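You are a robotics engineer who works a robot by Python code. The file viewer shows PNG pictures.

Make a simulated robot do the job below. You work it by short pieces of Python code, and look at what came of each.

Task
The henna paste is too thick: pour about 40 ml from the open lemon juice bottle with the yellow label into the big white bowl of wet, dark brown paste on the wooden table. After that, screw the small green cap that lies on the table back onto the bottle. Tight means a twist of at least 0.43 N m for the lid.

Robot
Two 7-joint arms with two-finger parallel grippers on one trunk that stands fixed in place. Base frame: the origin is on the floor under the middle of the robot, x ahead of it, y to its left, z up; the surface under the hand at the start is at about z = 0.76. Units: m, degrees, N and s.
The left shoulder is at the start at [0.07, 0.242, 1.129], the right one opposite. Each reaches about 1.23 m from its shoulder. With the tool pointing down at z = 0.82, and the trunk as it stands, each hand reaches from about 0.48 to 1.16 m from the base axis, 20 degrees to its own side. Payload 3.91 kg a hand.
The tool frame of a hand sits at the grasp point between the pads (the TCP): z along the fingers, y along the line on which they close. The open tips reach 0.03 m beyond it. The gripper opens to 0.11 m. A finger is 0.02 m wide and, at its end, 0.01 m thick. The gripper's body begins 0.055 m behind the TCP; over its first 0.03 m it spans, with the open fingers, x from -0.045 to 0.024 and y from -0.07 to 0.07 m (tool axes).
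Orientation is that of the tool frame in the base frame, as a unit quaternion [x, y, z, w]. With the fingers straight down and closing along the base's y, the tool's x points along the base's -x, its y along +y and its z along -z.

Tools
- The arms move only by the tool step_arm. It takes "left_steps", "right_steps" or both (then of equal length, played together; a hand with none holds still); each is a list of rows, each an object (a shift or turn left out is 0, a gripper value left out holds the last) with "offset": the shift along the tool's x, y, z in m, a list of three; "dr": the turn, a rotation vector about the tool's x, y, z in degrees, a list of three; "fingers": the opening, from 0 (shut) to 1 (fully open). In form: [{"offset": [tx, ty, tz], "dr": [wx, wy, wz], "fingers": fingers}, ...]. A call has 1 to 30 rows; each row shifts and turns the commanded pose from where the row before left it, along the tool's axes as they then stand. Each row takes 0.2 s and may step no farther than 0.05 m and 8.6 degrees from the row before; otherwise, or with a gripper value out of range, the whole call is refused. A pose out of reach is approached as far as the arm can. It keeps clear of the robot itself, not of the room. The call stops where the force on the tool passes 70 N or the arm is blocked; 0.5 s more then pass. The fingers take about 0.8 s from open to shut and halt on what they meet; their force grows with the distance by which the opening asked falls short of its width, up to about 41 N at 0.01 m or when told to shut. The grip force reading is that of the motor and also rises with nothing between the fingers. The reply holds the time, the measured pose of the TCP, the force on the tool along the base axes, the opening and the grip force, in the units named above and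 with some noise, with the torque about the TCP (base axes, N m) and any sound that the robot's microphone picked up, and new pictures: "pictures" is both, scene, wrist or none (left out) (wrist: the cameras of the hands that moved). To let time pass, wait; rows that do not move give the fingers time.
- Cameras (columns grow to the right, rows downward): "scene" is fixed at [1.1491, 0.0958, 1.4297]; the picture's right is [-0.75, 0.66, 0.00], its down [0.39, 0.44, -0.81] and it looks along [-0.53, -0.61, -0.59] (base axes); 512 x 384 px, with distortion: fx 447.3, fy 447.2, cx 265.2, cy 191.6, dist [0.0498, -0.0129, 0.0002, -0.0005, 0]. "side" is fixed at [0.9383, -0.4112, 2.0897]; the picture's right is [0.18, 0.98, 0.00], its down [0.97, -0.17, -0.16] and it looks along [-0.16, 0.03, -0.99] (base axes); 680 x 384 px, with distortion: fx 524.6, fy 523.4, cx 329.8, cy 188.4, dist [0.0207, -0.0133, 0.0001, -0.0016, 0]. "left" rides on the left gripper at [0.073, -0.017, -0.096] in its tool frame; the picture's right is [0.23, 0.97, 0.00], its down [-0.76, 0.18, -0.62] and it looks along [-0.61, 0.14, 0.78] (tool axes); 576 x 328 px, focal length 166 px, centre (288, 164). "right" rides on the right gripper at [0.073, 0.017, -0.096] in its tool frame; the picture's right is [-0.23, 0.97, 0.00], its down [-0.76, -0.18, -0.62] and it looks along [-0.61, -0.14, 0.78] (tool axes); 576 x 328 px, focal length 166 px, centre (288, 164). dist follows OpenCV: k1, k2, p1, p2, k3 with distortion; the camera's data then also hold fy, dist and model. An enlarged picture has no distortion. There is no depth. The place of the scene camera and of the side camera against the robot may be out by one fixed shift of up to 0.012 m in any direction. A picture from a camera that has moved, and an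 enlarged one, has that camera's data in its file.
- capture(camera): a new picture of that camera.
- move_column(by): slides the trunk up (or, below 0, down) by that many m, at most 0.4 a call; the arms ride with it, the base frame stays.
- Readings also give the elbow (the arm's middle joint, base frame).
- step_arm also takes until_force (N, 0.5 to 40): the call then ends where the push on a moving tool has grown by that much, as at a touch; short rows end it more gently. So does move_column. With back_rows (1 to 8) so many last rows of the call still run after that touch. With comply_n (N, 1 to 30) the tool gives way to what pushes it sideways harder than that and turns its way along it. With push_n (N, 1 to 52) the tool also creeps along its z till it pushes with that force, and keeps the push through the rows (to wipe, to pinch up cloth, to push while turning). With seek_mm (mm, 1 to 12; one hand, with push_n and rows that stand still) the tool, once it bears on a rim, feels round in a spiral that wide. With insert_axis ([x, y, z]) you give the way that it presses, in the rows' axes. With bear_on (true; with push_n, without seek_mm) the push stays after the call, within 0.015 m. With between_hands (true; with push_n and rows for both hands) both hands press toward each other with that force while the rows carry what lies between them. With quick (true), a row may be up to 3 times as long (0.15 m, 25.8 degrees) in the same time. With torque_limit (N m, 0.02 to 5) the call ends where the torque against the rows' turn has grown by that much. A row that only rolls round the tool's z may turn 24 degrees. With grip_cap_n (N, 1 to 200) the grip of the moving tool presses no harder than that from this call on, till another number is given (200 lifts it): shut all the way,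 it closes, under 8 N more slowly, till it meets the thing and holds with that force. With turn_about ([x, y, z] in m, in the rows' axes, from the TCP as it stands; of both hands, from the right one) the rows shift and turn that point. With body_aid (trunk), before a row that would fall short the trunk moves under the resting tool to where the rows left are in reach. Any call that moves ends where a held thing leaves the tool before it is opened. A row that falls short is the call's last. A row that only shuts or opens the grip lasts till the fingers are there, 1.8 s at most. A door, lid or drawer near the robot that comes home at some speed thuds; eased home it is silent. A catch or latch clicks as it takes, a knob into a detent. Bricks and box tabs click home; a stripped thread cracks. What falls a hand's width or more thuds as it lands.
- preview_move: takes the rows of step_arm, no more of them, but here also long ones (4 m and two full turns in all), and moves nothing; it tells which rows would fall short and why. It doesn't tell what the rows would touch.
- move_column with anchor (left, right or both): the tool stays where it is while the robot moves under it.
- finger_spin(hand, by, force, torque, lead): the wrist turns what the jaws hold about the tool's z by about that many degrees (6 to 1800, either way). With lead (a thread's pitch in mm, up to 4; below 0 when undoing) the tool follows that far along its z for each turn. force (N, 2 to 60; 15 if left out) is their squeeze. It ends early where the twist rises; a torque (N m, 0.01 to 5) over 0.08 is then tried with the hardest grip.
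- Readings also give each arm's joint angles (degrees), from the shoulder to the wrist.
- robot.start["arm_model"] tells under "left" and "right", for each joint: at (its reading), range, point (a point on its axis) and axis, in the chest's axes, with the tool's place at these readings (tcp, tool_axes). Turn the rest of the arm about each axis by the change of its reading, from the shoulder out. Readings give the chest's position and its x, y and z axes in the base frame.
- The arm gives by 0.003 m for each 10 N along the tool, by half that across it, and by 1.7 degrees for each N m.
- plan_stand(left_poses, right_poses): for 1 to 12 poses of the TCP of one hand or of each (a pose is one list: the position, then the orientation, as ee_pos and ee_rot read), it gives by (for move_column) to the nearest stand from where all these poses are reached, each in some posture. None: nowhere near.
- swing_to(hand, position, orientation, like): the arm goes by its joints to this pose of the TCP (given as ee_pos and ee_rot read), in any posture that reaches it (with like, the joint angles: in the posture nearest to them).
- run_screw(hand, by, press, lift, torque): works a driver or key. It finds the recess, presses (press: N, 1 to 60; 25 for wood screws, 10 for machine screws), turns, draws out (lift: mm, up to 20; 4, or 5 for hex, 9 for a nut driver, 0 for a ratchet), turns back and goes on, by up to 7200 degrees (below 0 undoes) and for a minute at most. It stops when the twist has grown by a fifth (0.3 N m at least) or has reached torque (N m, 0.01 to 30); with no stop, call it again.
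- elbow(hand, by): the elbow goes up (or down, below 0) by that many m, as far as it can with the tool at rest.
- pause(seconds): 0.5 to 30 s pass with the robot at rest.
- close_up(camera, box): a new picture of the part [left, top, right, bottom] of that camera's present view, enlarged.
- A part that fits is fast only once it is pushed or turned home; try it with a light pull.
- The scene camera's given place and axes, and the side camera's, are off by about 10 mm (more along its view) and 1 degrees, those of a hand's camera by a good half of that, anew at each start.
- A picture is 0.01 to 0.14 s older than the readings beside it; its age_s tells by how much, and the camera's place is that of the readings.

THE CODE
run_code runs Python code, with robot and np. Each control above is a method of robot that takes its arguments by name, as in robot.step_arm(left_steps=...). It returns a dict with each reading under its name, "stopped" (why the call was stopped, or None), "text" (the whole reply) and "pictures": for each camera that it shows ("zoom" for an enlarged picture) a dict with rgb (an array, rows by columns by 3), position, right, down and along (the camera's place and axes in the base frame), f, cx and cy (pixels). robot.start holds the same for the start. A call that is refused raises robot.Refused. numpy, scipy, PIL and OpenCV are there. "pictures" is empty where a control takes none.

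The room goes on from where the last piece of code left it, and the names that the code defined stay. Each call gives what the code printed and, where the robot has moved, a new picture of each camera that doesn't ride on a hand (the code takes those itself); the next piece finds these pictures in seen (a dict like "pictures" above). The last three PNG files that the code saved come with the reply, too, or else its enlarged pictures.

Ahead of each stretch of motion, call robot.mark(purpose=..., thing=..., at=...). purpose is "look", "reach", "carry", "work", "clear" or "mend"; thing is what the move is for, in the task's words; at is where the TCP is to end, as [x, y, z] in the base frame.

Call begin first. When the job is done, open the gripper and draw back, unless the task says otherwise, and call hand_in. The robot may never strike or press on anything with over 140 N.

Request:
begin()

```text
The code runs in /workdir/runs/start0.
time_s: 0.0
left_ee_pos: [0.7288, -0.0479, 1.0904]
left_ee_rot: [-0.001, 1.0, 0.001, -0.001]
left_wrist_force: [0.1, 0.2, -0.6]
left_moment: [-0.02, 0.02, -0.02]
left_opening: 0.1099
left_grasp_force: 0.1
left_joint angles: [90.0, 22.4, -72.8, 100.1, -87.3, 106.7, -101.9]
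left_elbow: [0.5839, 0.4142, 1.1397]
right_ee_pos: [0.5342, -0.5061, 1.1698]
right_ee_rot: [0.0, 1.0, 0.0, 0.0]
right_wrist_force: [0.6, 0.4, -0.4]
right_moment: [0.01, 0.0, 0.01]
right_opening: 0.1101
right_grasp_force: 0.0
right_joint angles: [84.6, 82.9, -54.7, 121.7, -74.2, 115.3, -137.9]
right_elbow: [0.1676, -0.7763, 1.1422]
trunk travel left (down, up): [-0.574, 0.366]
chest position: [0.0104, -0.0036, 1.1281]
chest axes: [[1.0, 0.0002, -0.0084], [-0.0002, 1.0, 0.0037], [0.0084, -0.0037, 1.0]]
at 0 s; pictures: scene, side
```

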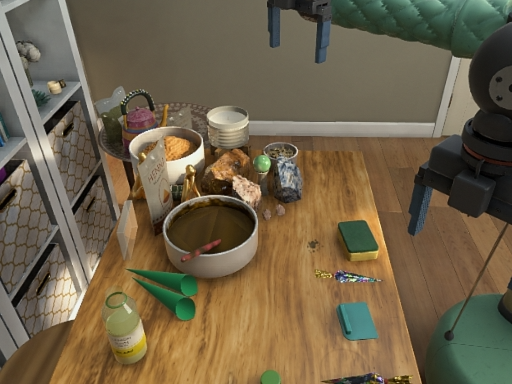

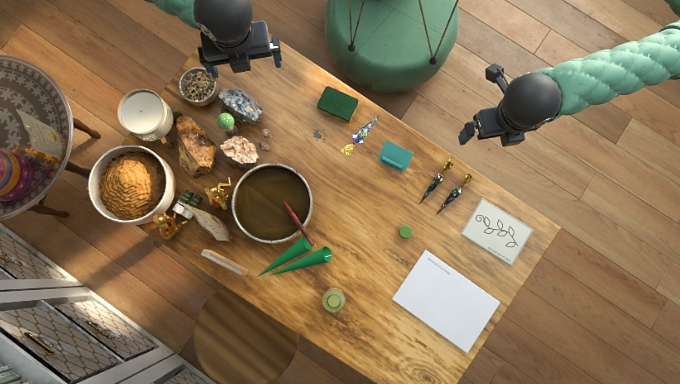

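```python
import json
from PIL import Image
print(robot.start.keys())
print(robot.start['arm_model'])
for k,v in robot.start['pictures'].items():
    print(k,{a:b for a,b in v.items() if a!='rgb'})
z1=robot.close_up(camera='scene',box=[85,275,175,375])
z2=robot.close_up(camera='side',box=[300,270,370,330])
z3=robot.close_up(camera='side',box=[375,205,435,260])
for z in (z1,z2,z3):
    print(z['text']); print({a:(b if a!='rgb' else b.shape) for a,b in z['pictures']['zoom'].items()})
```

```text
dict_keys(['stopped', 'text', 'time_s', 'left_ee_pos', 'left_ee_rot', 'left_wrist_force', 'left_moment', 'left_opening', 'left_grasp_force', 'left_joint angles', 'left_elbow', 'right_ee_pos', 'right_ee_rot', 'right_wrist_force', 'right_moment', 'right_opening', 'right_grasp_force', 'right_joint angles', 'right_elbow', 'trunk travel left (down, up)', 'chest position', 'chest axes', 'pictures', 'arm_model'])
{'left': {'at': [89.99, 22.38, -72.78, 100.07, -87.31, 106.73, -101.93], 'range': [[-66.0, 170.0], [-23.0, 147.0], [-147.0, 147.0], [2.0, 144.0], [-164.0, 164.0], [-115.0, 115.0], [-172.0, 172.0]], 'point': [[0.0605, 0.16, 0.0007], [0.0605, 0.2467, 0.0003], [0.2106, 0.3084, 0.0014], [0.574, 0.4198, 0.0149], [0.6411, 0.2786, 0.0645], [0.707, -0.0388, 0.1652], [0.7079, -0.0391, 0.1102]], 'axis': [[0.0, -1.0, 0.0037], [-0.0082, 0.0037, 1.0], [-0.9247, -0.3807, -0.0062], [0.1206, -0.2773, -0.9532], [-0.194, 0.9351, -0.2966], [0.9782, 0.2074, 0.0142], [-0.0157, 0.006, 0.9999]], 'slides': [False, False, False, False, False, False, False], 'tcp': [0.71, -0.0399, -0.0248], 'tool_axes': [[-0.9999, -0.0008, -0.0157], [-0.0007, 1.0, -0.006], [0.0157, -0.006, -0.9999]]}, 'right': {'at': [84.63, 82.88, -54.71, 121.68, -74.21, 115.35, -137.9], 'range': [[-66.0, 170.0], [-23.0, 147.0], [-147.0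, 147.0], [2.0, 144.0], [-164.0, 164.0], [-115.0, 115.0], [-172.0, 172.0]], 'point': [[0.0605, -0.1517, 0.0018], [0.0605, -0.2383, 0.0021], [0.0806, -0.3993, 0.001], [0.1591, -0.7712, 0.0172], [0.2857, -0.7033, 0.0962], [0.511, -0.4966, 0.2437], [0.5119, -0.497, 0.1887]], 'axis': [[0.0, -1.0, 0.0037], [-0.0852, -0.0037, -0.9964], [0.1234, -0.9923, -0.0069], [-0.5016, -0.0684, 0.8624], [0.6638, 0.6088, 0.4344], [-0.6703, 0.7419, -0.0156], [0.0157, -0.0068, -0.9999]], 'slides': [False, False, False, False, False, False, False], 'tcp': [0.514, -0.4979, 0.0537], 'tool_axes': [[-0.9999, -0.0001, -0.0157], [0.0, 1.0, -0.0068], [0.0157, -0.0068, -0.9999]]}}
scene {'position': array([1.1491, 0.0958, 1.4297]), 'right': array([-0.7497,  0.6618,  0.    ]), 'down': array([ 0.3898,  0.4415, -0.8082]), 'along': array([-0.5348, -0.6059, -0.5889]), 'f': 447.3, 'cx': 265.2, 'cy': 191.6, 'fy': 447.2, 'dist': array([ 0.0498, -0.0129,  0.0002, -0.0005,  0.    ]), 'model': 'radial', 'age_s': 0.079}
right {'position': array([ 0.4607, -0.4881,  1.265 ]), 'right': array([0.2268, 0.9739, 0.0012]), 'down': array([ 0.7626, -0.1783,  0.6218]), 'along': array([ 0.6058, -0.1401, -0.7832]), 'f': 165.7, 'cx': 288.0, 'cy': 164.0, 'age_s': 0.094}
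left {'position': array([ 0.6557, -0.0652,  1.1852]), 'right': array([-0.2289,  0.9734,  0.0029]), 'down': array([0.7616, 0.1773, 0.6234]), 'along': array([ 0.6063,  0.1448, -0.782 ]), 'f': 165.7, 'cx': 288.0, 'cy': 164.0, 'age_s': 0.067}
side {'position': array([ 0.9383, -0.4112,  2.0897]), 'right': array([0.1758, 0.9844, 0.    ]), 'down': array([ 0.9714, -0.1734, -0.1619]), 'along': array([-0.1594,  0.0285, -0.9868]), 'f': 524.6, 'cx': 329.8, 'cy': 188.4, 'fy': 523.4, 'dist': array([ 0.0207, -0.0133,  0.0001, -0.0016,  0.    ]), 'model': 'radial', 'age_s': 0.09}
3.88 times; it has an f, cx and cy of its own
{'position': array([1.1491, 0.0958, 1.4297]), 'right': array([-0.7497,  0.6618,  0.    ]), 'down': array([ 0.3898,  0.4415, -0.8082]), 'along': array([-0.5348, -0.6059, -0.5889]), 'f': 1735.3, 'cx': 775.2, 'cy': -320.7, 'age_s': 0.079, 'rgb': (384, 512, 3)}
6.42 times; it has an f, cx and cy of its own
{'position': array([ 0.9383, -0.4112,  2.0897]), 'right': array([0.1758, 0.9844, 0.    ]), 'down': array([ 0.9714, -0.1734, -0.1619]), 'along': array([-0.1594,  0.0285, -0.9868]), 'f': 3366.1, 'cx': 306.5, 'cy': -524.6, 'age_s': 0.09, 'rgb': (385, 680, 3)}
6.98 times; it has an f, cx and cy of its own
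{'position': array([ 0.9383, -0.4112,  2.0897]), 'right': array([0.1758, 0.9844, 0.    ]), 'down': array([ 0.9714, -0.1734, -0.1619]), 'along': array([-0.1594,  0.0285, -0.9868]), 'f': 3664.3, 'cx': -185.4, 'cy': -116.3, 'age_s': 0.09, 'rgb': (385, 680, 3)}
at 0 s; pictures: 002_zoom.png, 003_zoom.png, 004_zoom.png
```

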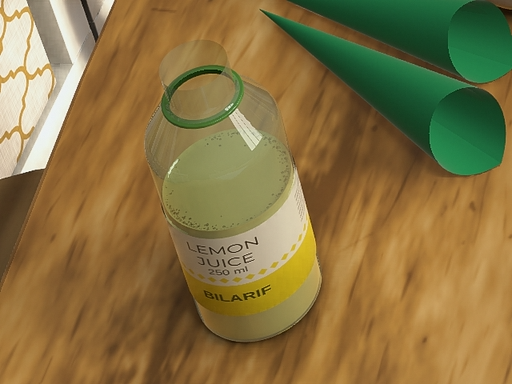

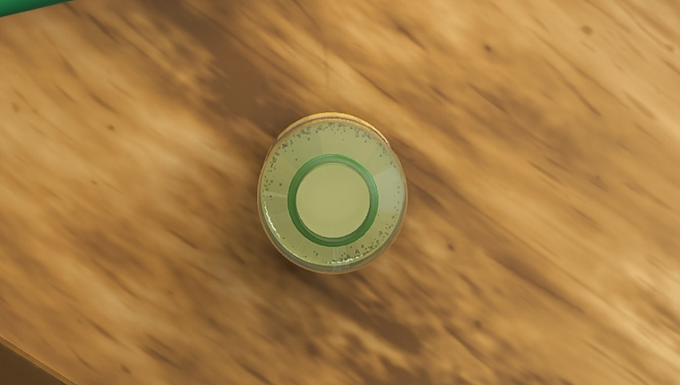

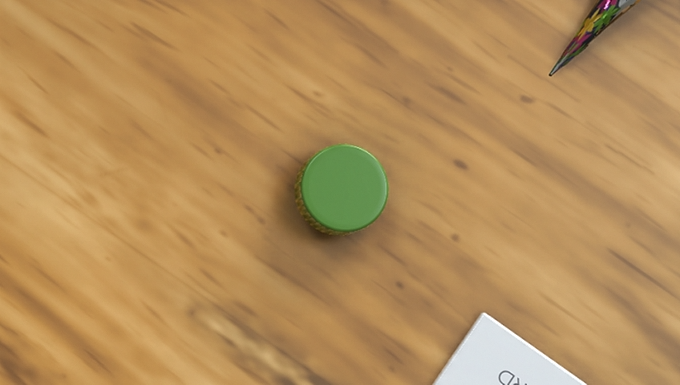

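```python
import cv2
from scipy.spatial.transform import Rotation as Rot
def ray(p,u,v):
    f=p['f'];fy=p.get('fy',f)
    if 'dist' in p:
        K=np.array([[f,0,p['cx']],[0,fy,p['cy']],[0,0,1]])
        x,y=cv2.undistortPoints(np.array([[[u,v]]],float),K,np.array(p['dist']))[0,0]
    else:
        x=(u-p['cx'])/f;y=(v-p['cy'])/fy
    d=np.array(p['along'])+x*np.array(p['right'])+y*np.array(p['down'])
    return np.array(p['position']),d/np.linalg.norm(d)
def atz(p,u,v,z):
    o,d=ray(p,u,v);return o+d*(z-o[2])/d[2]
def tri(*rs):
    A=np.zeros((3,3));b=np.zeros(3)
    for o,d in rs:
        M=np.eye(3)-np.outer(d,d);A+=M;b+=M@o
    x=np.linalg.solve(A,b)
    return x,[float(np.linalg.norm(np.cross(x-o,d))) for o,d in rs]
def proj(p,X):
    X=np.atleast_2d(np.array(X,float))-p['position']
    x=X@p['right']/(X@p['along']);y=X@p['down']/(X@p['along'])
    if 'dist' in p:
        k1,k2,p1,p2,k3=p['dist'];r=x*x+y*y;s=1+k1*r+k2*r*r
        x,y=x*s+2*p1*x*y+p2*(r+2*x*x),y*s+p1*(r+2*y*y)+2*p2*x*y
    return np.squeeze(np.c_[p['cx']+p['f']*x,p['cy']+p.get('fy',p['f'])*y])
def zoom(c,b): return robot.close_up(camera=c,box=list(b))['pictures']['zoom']
def save(p,n,s=1):
    im=Image.fromarray(p['rgb'] if isinstance(p,dict) else p)
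    if s!=1: im=im.resize((int(im.width*s),int(im.height*s)),Image.LANCZOS)
    im.save(n)
P0=robot.start['pictures']
Z1,Z2,Z3=[z['pictures']['zoom'] for z in (z1,z2,z3)]
save(P0['left'],'l0.png',2);save(P0['right'],'r0.png',2);save(P0['side'],'s0.png',2)
np.set_printoptions(precision=4,suppress=True)
print(tri(ray(Z1,202,96),ray(Z2,333,200)))
print(tri(ray(Z1,193,66),ray(Z2,333,203)))
print(atz(Z3,344,187,.775))
```

```text
(array([ 1.0052, -0.4144,  0.8713]), [0.006254667322626989, 0.006254667322626883])
(array([ 1.0053, -0.4146,  0.8894]), [0.006228159521823687, 0.006228159521823925])
[ 0.8679 -0.2057  0.775 ]
at 0 s; pictures: l0.png, r0.png, s0.png
```

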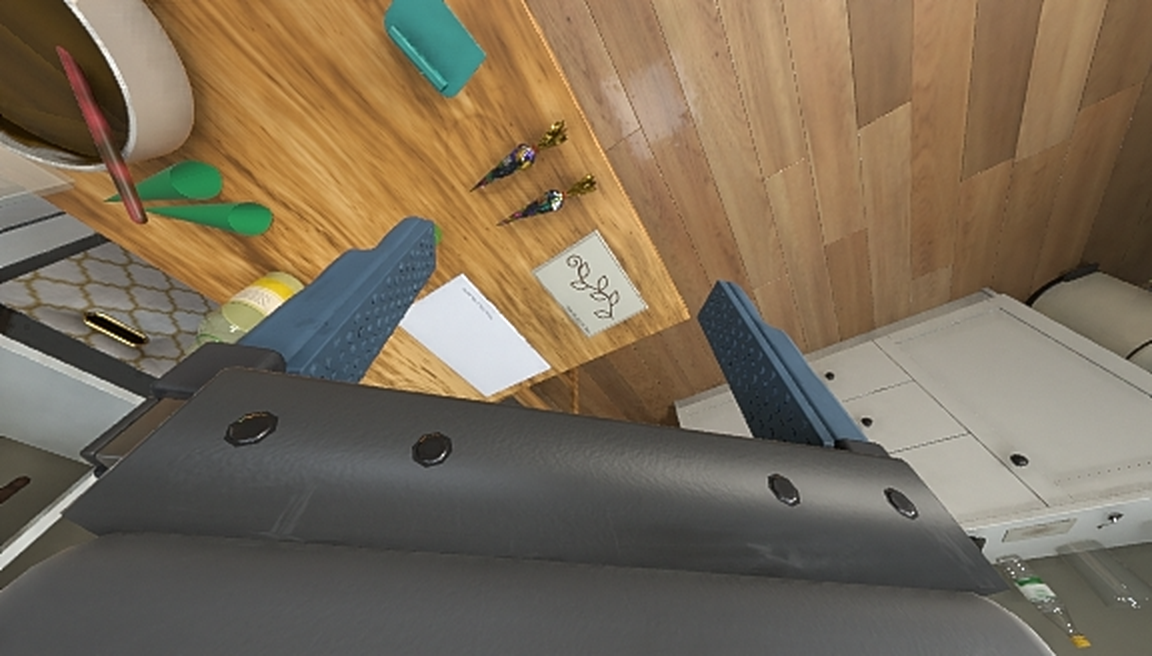

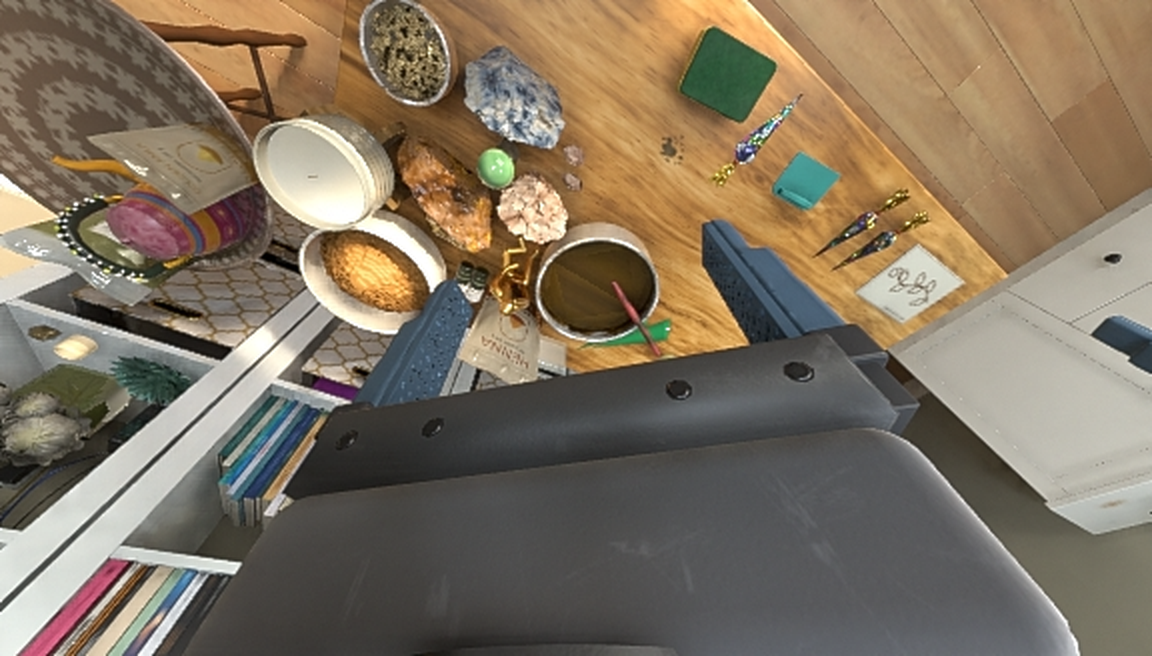

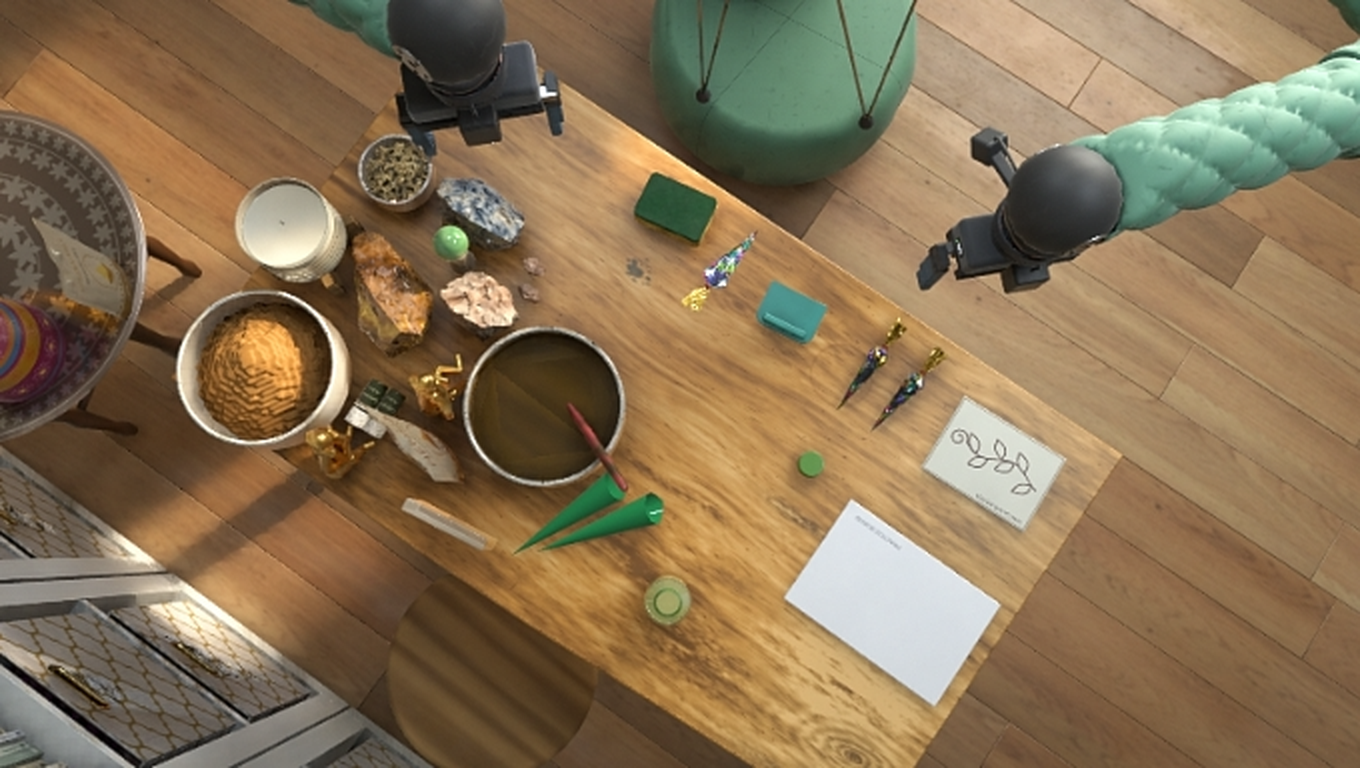

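```python
A=zoom('scene',[100,170,300,330]);B=zoom('side',[190,140,380,300]);C=zoom('left',[0,0,200,190])
save(A,'a.png',2);save(B,'b.png',2);save(C,'c.png',2)
```

```text
at 0 s; pictures: a.png, b.png, c.png
```

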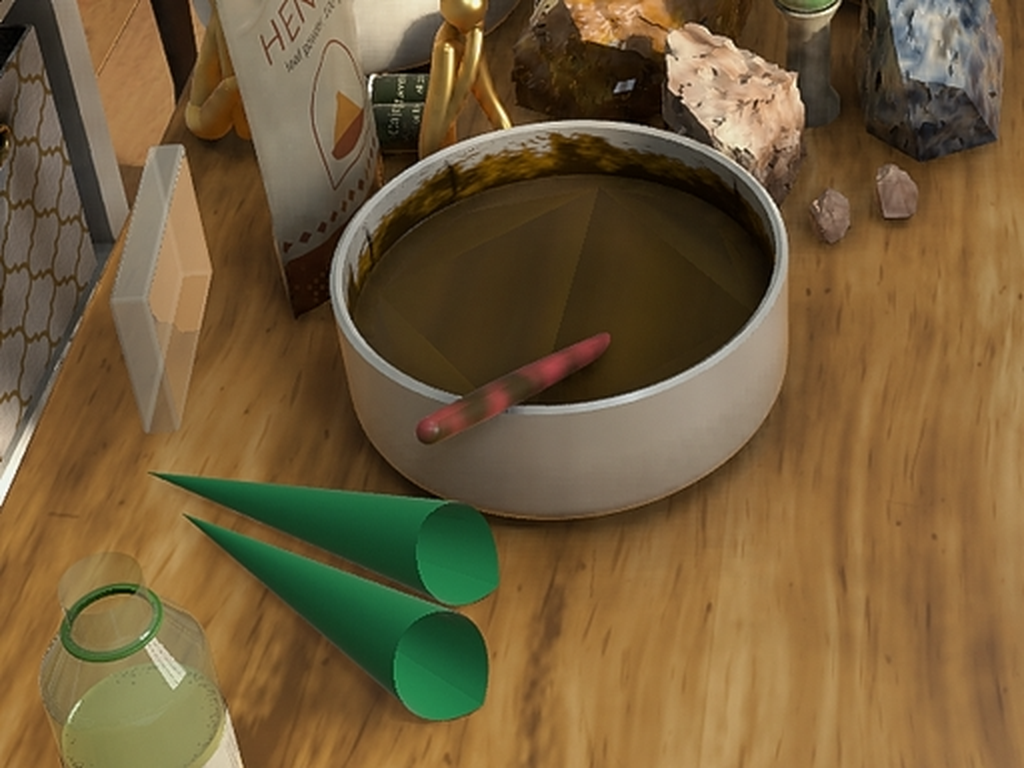

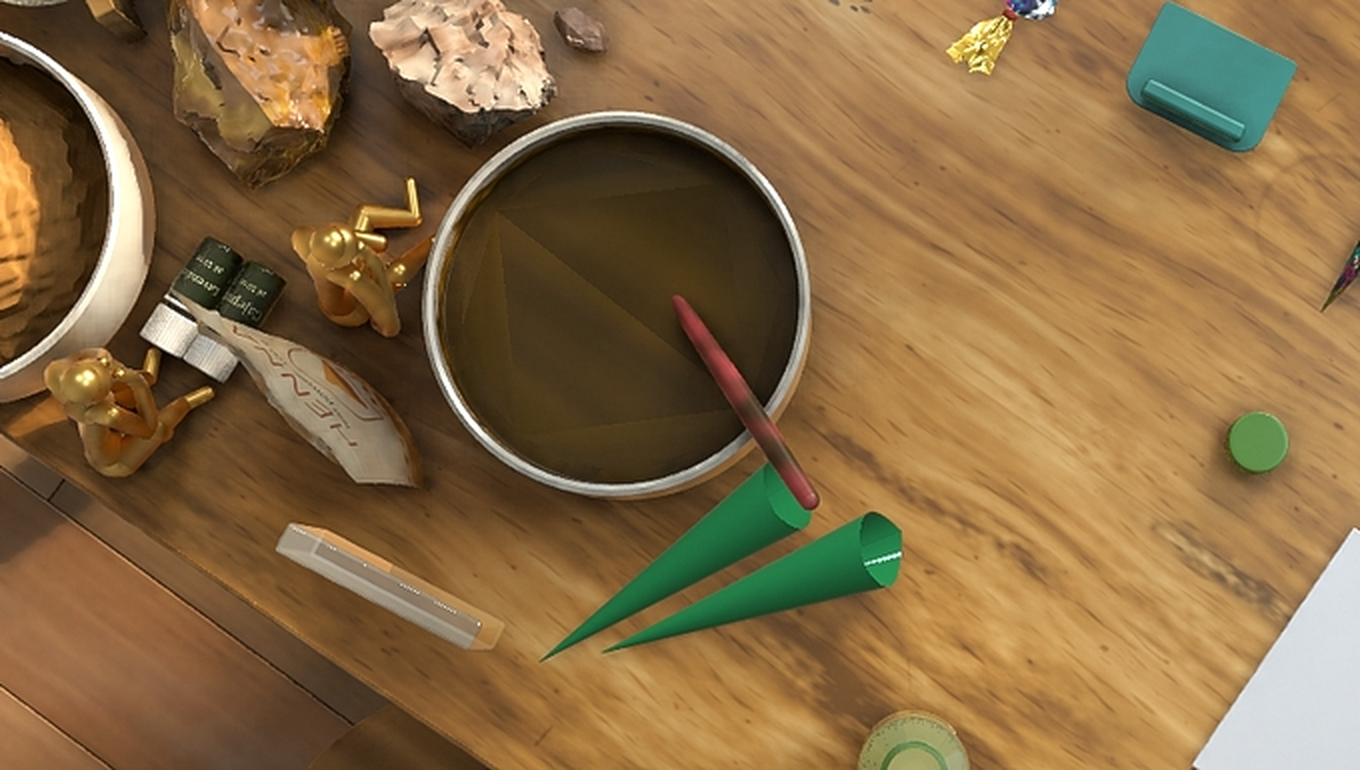

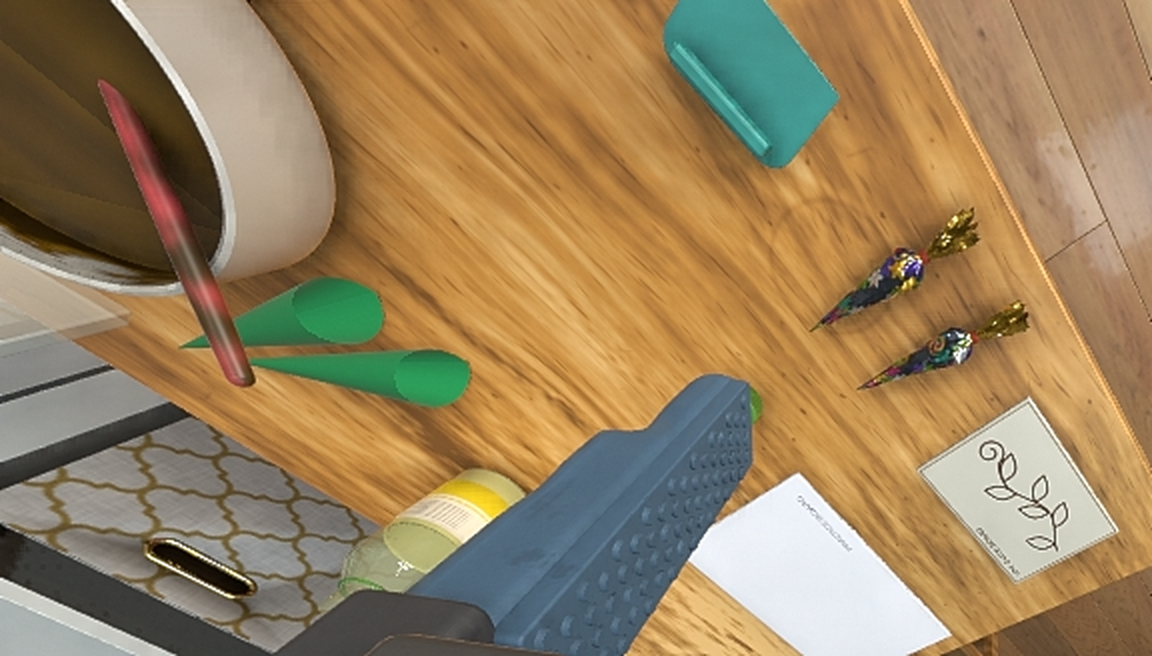

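```python
D=zoom('scene',[220,200,440,384]);E=zoom('side',[300,70,570,290]);F=zoom('right',[230,0,510,190])
save(D,'a.png',2);save(E,'b.png',2);save(F,'c.png',2)
```

```text
at 0 s; pictures: a.png, b.png, c.png
```

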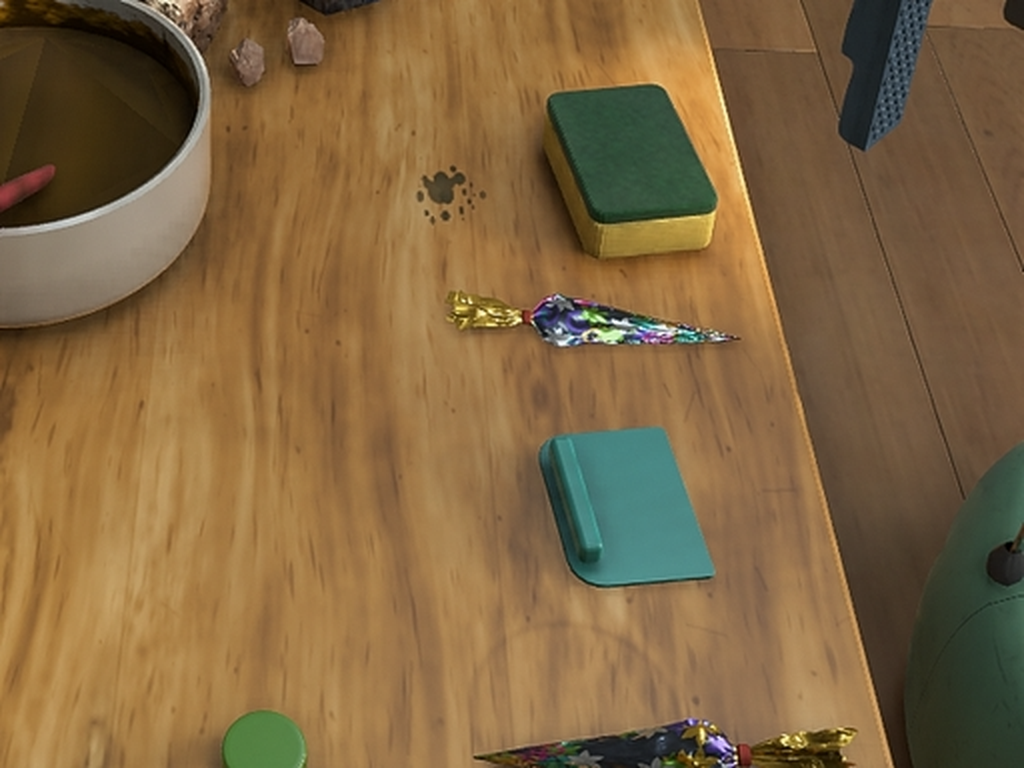

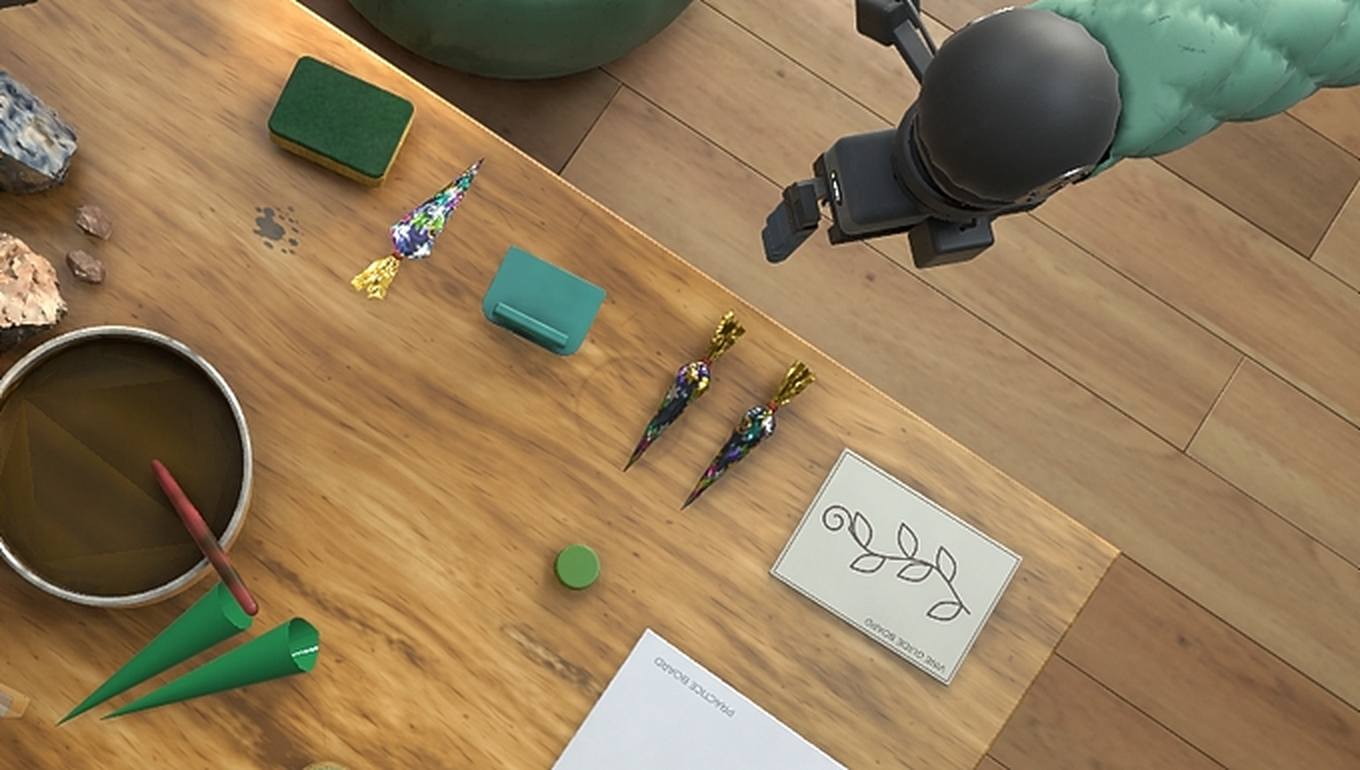

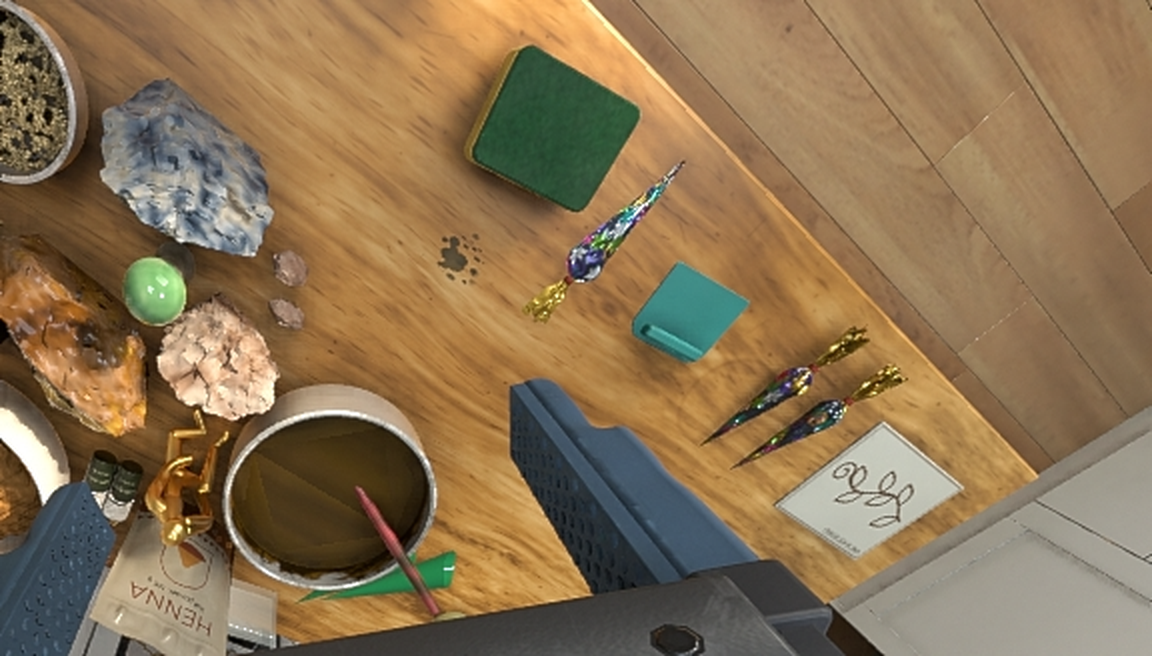

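```python
from scipy.optimize import least_squares
pics={'A':(A,'scene'),'B':(B,'side'),'C':(C,'left'),'D':(D,'scene'),'E':(E,'side'),'F':(F,'right')}
obs={
'cone1':dict(A=(149,473),B=(540,661),C=(179,347),F=(297,601)),
'cone2':dict(A=(183,514),B=(602,652)),
'sp0':dict(A=(607,338),B=(677,297),C=(101,82),F=(358,487)),
'sp1':dict(A=(428,432),B=(810,500),C=(244,377)),
'stain':dict(D=(441,187),E=(269,226),F=(453,259)),
'f0':dict(D=(741,339),E=(484,157),F=(685,160)),
'sc1':dict(D=(665,428),E=(512,246),F=(679,262)),
'sc2':dict(D=(714,574),E=(606,291),F=(749,302),C=(838,97)),
'f1':dict(D=(473,757),E=(624,471),F=(701,444),C=(810,331)),
'f2':dict(E=(683,509),F=(731,468),C=(857,389)),
'c1':dict(E=(846,448),F=(884,421),C=(1030,397)),
'c2':dict(E=(1022,557),F=(963,486),C=(1119,531)),
'c3':dict(E=(948,684),F=(856,559),C=(1018,582)),
'c4':dict(E=(770,572),F=(776,506),C=(918,469)),
'b1':dict(E=(648,628),C=(799,473)),
'cap':dict(D=(264,746),E=(578,566),B=(1258,441)),
}
cams=['scene','side','left','right']
def corr(p,c):
    q=dict(p);M=np.c_[p['right'],p['down'],p['along']]
    M2=M@Rot.from_rotvec(c[3:]).as_matrix()
    q['position']=np.array(p['position'])+M@c[:3];q['right'],q['down'],q['along']=M2.T
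    return q
names=list(obs)
X0=np.array([tri(*[ray(pics[k][0],u/2,v/2) for k,(u,v) in obs[n].items()])[0] for n in names])
def res(x):
    cc=dict(zip(cams,x[:24].reshape(4,6)));X=x[24:].reshape(-1,3);r=[]
    for n,Xi in zip(names,X):
        for k,(u,v) in obs[n].items():
            r+=list((proj(corr(pics[k][0],cc[pics[k][1]]),Xi)-[u/2,v/2])/(2 if n[:2]=='sp' else .7))
    for c in cams:
        s=(.012,1) if c in('scene','side') else (.004,.45)
        r+=list(cc[c][:3]/s[0])+list(np.degrees(cc[c][3:])/s[1])
    z={n:X[i,2] for i,n in enumerate(names)}
    for n in('c2','c3','c4'): r.append((z[n]-z['c1'])/.0005)
    r.append((z['sc1']-z['sc2'])/.0005); r.append((z['c1']-z['stain']-.003)/.002);r.append((z['cone1']-z['stain']-.001)/.002)
    r.append((z['stain']-.76)/.005)
    return np.array(r)
s=least_squares(res,np.r_[np.zeros(24),X0.ravel()],x_scale=.01)
CC=dict(zip(cams,s.x[:24].reshape(4,6)))
print(s.cost)
for c in cams: print(c,CC[c][:3],np.degrees(CC[c][3:]))
for n,X in zip(names,s.x[24:].reshape(-1,3)): print(n,X)
z1c,z2c,z3c=corr(Z1,CC['scene']),corr(Z2,CC['side']),corr(Z3,CC['side'])
print(tri(ray(z1c,202,96),ray(z2c,333,200)))
print(tri(ray(z1c,193,66),ray(z2c,333,203)))
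G=zoom('scene',[90,285,160,370]);save(G,'a.png',2.5)
H=zoom('scene',[240,352,304,384]);save(H,'b.png',2)
```

```text
15.065442230673286
scene [ 0.0015 -0.0003  0.0153] [0.413  0.1309 0.3757]
side [-0.0043 -0.0009  0.0026] [-0.2457  0.1332 -0.8312]
left [ 0.0015 -0.0026  0.0073] [-0.21    0.2727  0.0686]
right [-0.0008  0.0045 -0.0067] [-0.5406 -0.0362  0.0337]
cone1 [ 0.9204 -0.5924  0.7601]
cone2 [ 0.9215 -0.5601  0.7614]
sp0 [ 0.7499 -0.4922  0.8034]
sp1 [ 0.8673 -0.4394  0.861 ]
stain [ 0.5835 -0.3847  0.7608]
f0 [ 0.5568 -0.2171  0.7624]
sc1 [ 0.6269 -0.2081  0.7626]
sc2 [ 0.673  -0.1462  0.7626]
f1 [ 0.8063 -0.1576  0.7607]
f2 [ 0.8407 -0.1214  0.7613]
c1 [0.8162 0.005  0.7644]
c2 [0.9154 0.1141 0.7644]
c3 [0.9951 0.0419 0.7643]
c4 [ 0.8961 -0.0678  0.7644]
b1 [ 0.9214 -0.1622  0.7636]
cap [ 0.8697 -0.2063  0.7778]
(array([ 1.0025, -0.411 ,  0.8859]), [8.106258584196343e-05, 8.106258584218166e-05])
(array([ 1.0025, -0.4113,  0.9032]), [6.823916236684346e-05, 6.82391623672859e-05])
at 0 s; pictures: a.png, b.png
```

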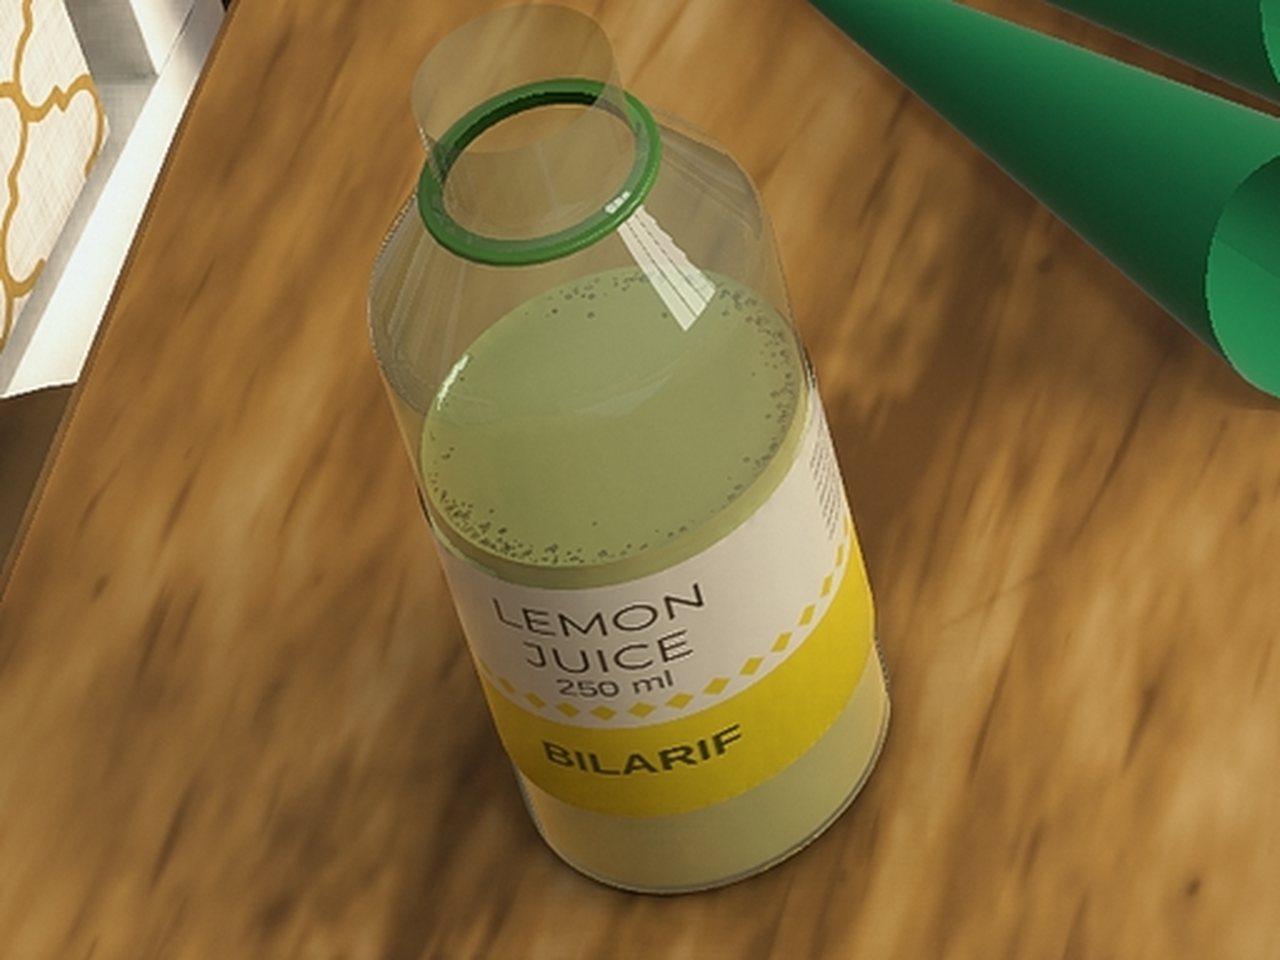

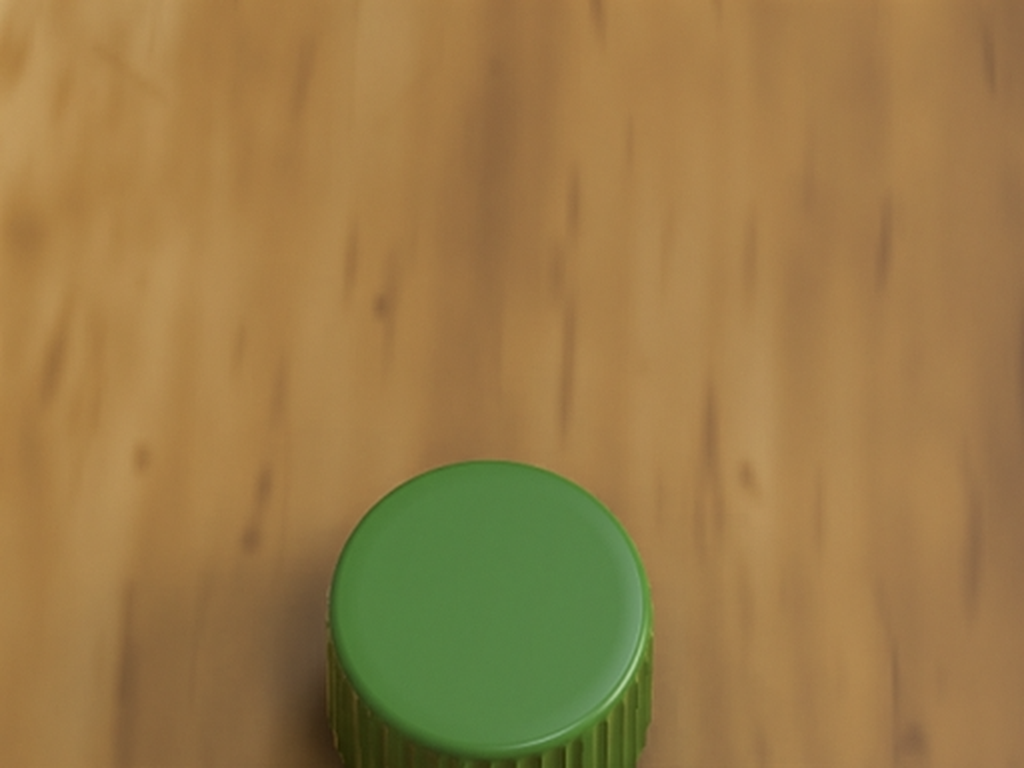

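```python
Gc=corr(G,CC['scene'])
BX=np.array([1.0025,-.4111])
def fitcirc(p,pts,xy=None,z=None,r=None,init=None,s=1):
    pts=np.array(pts,float)/s
    x0=np.array(init,float)
    free=[i for i,f in enumerate([xy is None,xy is None,z is None,r is None]) if f]
    if xy is not None: x0[:2]=xy
    if z is not None: x0[2]=z
    if r is not None: x0[3]=r
    def f(y):
        x=x0.copy();x[free]=y
        return [np.linalg.norm(atz(p,u,v,x[2])[:2]-x[:2])-x[3] for u,v in pts]
    o=least_squares(f,x0[free],x_scale=.01);x0[free]=o.x
    return x0,float(np.sqrt(np.mean(o.fun**2)))
print('mouth',fitcirc(Gc,[(412,100),(425,58),(470,18),(535,3),(590,17),(612,50),(500,153),(450,145)],xy=BX,init=[0,0,.9,.014],s=2.5))
print('ring',fitcirc(Gc,[(419,195),(445,135),(500,93),(575,78),(640,98),(662,150),(630,215),(570,254),(510,265),(445,247)],xy=BX,init=[0,0,.88,.014],s=2.5))
print('liq',fitcirc(Gc,[(423,460),(445,385),(500,322),(570,282),(650,266),(730,280),(785,330),(797,385),(775,450),(720,510),(650,549),(570,565),(490,550),(440,510)],xy=BX,init=[0,0,.83,.027],s=2.5))
print('bot',fitcirc(Gc,[(545,842),(590,877),(665,892),(750,875),(830,825),(875,765),(889,710)],xy=BX,init=[0,0,.76,.027],s=2.5))
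print('labtop',fitcirc(Gc,[(440,540),(490,575),(570,590),(650,575),(730,532),(790,465),(812,400)],xy=BX,init=[0,0,.82,.027],s=2.5))
print('labbot',fitcirc(Gc,[(520,768),(570,805),(640,817),(720,802),(800,755),(855,690),(873,630)],xy=BX,init=[0,0,.78,.027],s=2.5))
print('shoulder',fitcirc(Gc,[(369,310),(385,370),(430,410),(510,425),(600,405),(755,185),(770,240)],xy=BX,init=[0,0,.86,.027],s=2.5))
print('side outer',fitcirc(z2c,[(257,195),(408,195),(333,274),(280,250),(386,250)],z=.86,init=[1,-.41,.86,.027]))
print('side ring',fitcirc(z2c,[(288,200),(378,200),(333,154),(333,246)],z=.886,init=[1,-.41,.86,.027]))
Hc=corr(H,CC['scene'])
print('cap',fitcirc(Hc,[(331,610),(370,510),(488,460),(600,505),(648,605),(600,715),(490,757),(375,715)],z=.7778,init=[.87,-.2,0,.015],s=2))
print('cap',fitcirc(z3c,[(301,188),(388,188),(344,144),(344,232)],z=.7778,init=[.87,-.2,0,.015]))
Ac,Bc=corr(A,CC['scene']),corr(B,CC['side'])
for z in(.83,.84,.85):
  print('bowl',fitcirc(Ac,[(331,280),(380,185),(480,134),(580,120),(700,140),(789,245),(740,345),(650,395),(550,413),(400,375)],z=z,init=[.75,-.5,0,.1],s=2),fitcirc(Bc,[(423,305),(617,112),(809,300),(617,497),(480,168),(753,168)],z=z,init=[.75,-.5,0,.1],s=2))
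print('bag',tri(ray(corr(P0['scene'],CC['scene']),163,138),ray(Bc,170,295)),tri(ray(corr(P0['scene'],CC['scene']),138,165),ray(Bc,355,482)))
print('acr',tri(ray(Ac,130,298),ray(Bc,475,635)))
print('cone mouth',tri(ray(Ac,440,665),ray(Bc,880,550)),tri(ray(Ac,458,553),ray(Bc,790,500)))
S0=corr(P0['side'],CC['side'])
print('table',[atz(S0,u/2,v/2,.76) for u,v in[(1122,457),(912,768),(560,85),(760,768),(300,470)]])
```

```text
mouth (array([ 1.0025, -0.4111,  0.9043,  0.013 ]), 0.00023855067306461223)
ring (array([ 1.0025, -0.4111,  0.8857,  0.0161]), 0.00032708998502984315)
liq (array([ 1.0025, -0.4111,  0.8351,  0.0256]), 0.00031553250334789287)
bot (array([ 1.0025, -0.4111,  0.7604,  0.0267]), 0.00047719383186593453)
labtop (array([ 1.0025, -0.4111,  0.8316,  0.0271]), 0.00017386655116835234)
labbot (array([ 1.0025, -0.4111,  0.7796,  0.0272]), 0.00045606523309702206)
shoulder (array([ 1.0025, -0.4111,  0.8663,  0.0266]), 0.0004922198891528226)
side outer (array([ 1.0024, -0.4108,  0.86  ,  0.0269]), 0.00020381815246824152)
side ring (array([ 1.0023, -0.411 ,  0.886 ,  0.0157]), 5.596167150934016e-06)
cap (array([ 0.8705, -0.2055,  0.7778,  0.0155]), 0.0001345188382758023)
cap (array([ 0.8701, -0.2063,  0.7778,  0.0156]), 8.191772172897679e-05)
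bowl (array([ 0.7491, -0.5216,  0.83  ,  0.0976]), 0.0008681828595389382) (array([ 0.7514, -0.5209,  0.83  ,  0.0973]), 0.00039939016631813294)
bowl (array([ 0.7557, -0.5113,  0.84  ,  0.096 ]), 0.0008534917096548845) (array([ 0.7529, -0.52  ,  0.84  ,  0.0965]), 0.0003962136666353533)
bowl (array([ 0.7623, -0.501 ,  0.85  ,  0.0943]), 0.000838800559772131) (array([ 0.7544, -0.5192,  0.85  ,  0.0958]), 0.0003930371669524661)
bag (array([ 0.8373, -0.6116,  1.02  ]), [0.05024353922028423, 0.050243539220284066]) (array([ 0.9824, -0.465 ,  1.0944]), [0.07349445375393848, 0.07349445375393823])
acr (array([ 1.0906, -0.3659,  1.0061]), [0.11793264349430237, 0.11793264349430196])
cone mouth (array([ 1.0994, -0.0667,  1.1085]), [0.07918901091357186, 0.07918901091357168]) (array([ 1.0584, -0.1095,  1.0641]), [0.08493426334040226, 0.08493426334040226])
table [array([0.9242, 0.1864, 0.76  ]), array([ 1.2502, -0.1514,  0.76  ]), array([ 0.3158, -0.4419,  0.76  ]), array([ 1.2205, -0.3325,  0.76  ]), array([ 0.7726, -0.8398,  0.76  ])]
at 0 s; pictures: none, as the robot has not moved
```

```python
I1=zoom('scene',[380,20,512,250]);I2=zoom('scene',[250,0,350,75]);I3=zoom('side',[180,0,300,90])
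save(I1,'a.png',2.5);save(I2,'b.png',2);save(I3,'c.png',2)
print('cone',[atz(Bc,u/2,v/2,.78) for u,v in[(880,550),(900,530),(885,588),(870,512),(790,500)]])
print('bag',tri(ray(corr(P0['scene'],CC['scene']),163,138),ray(Bc,170/2,295/2)),tri(ray(corr(P0['scene'],CC['scene']),138,165),ray(Bc,355/2,482/2)))
print('acr',tri(ray(Ac,130/2,298/2),ray(Bc,475/2,635/2)))
```

```text
cone [array([ 0.8935, -0.4093,  0.78  ]), array([ 0.885 , -0.3975,  0.78  ]), array([ 0.913 , -0.4099,  0.78  ]), array([ 0.8734, -0.4113,  0.78  ]), array([ 0.8606, -0.4511,  0.78  ])]
bag (array([ 0.731 , -0.7113,  0.9434]), [0.0011103489017075573, 0.0011103489017076284]) (array([ 0.8303, -0.6378,  0.95  ]), [0.0006114652410736591, 0.0006114652410737286])
acr (array([ 0.9038, -0.612 ,  0.8358]), [0.00021069402223825715, 0.0002106940222382807])
at 0 s; pictures: a.png, b.png, c.png
```

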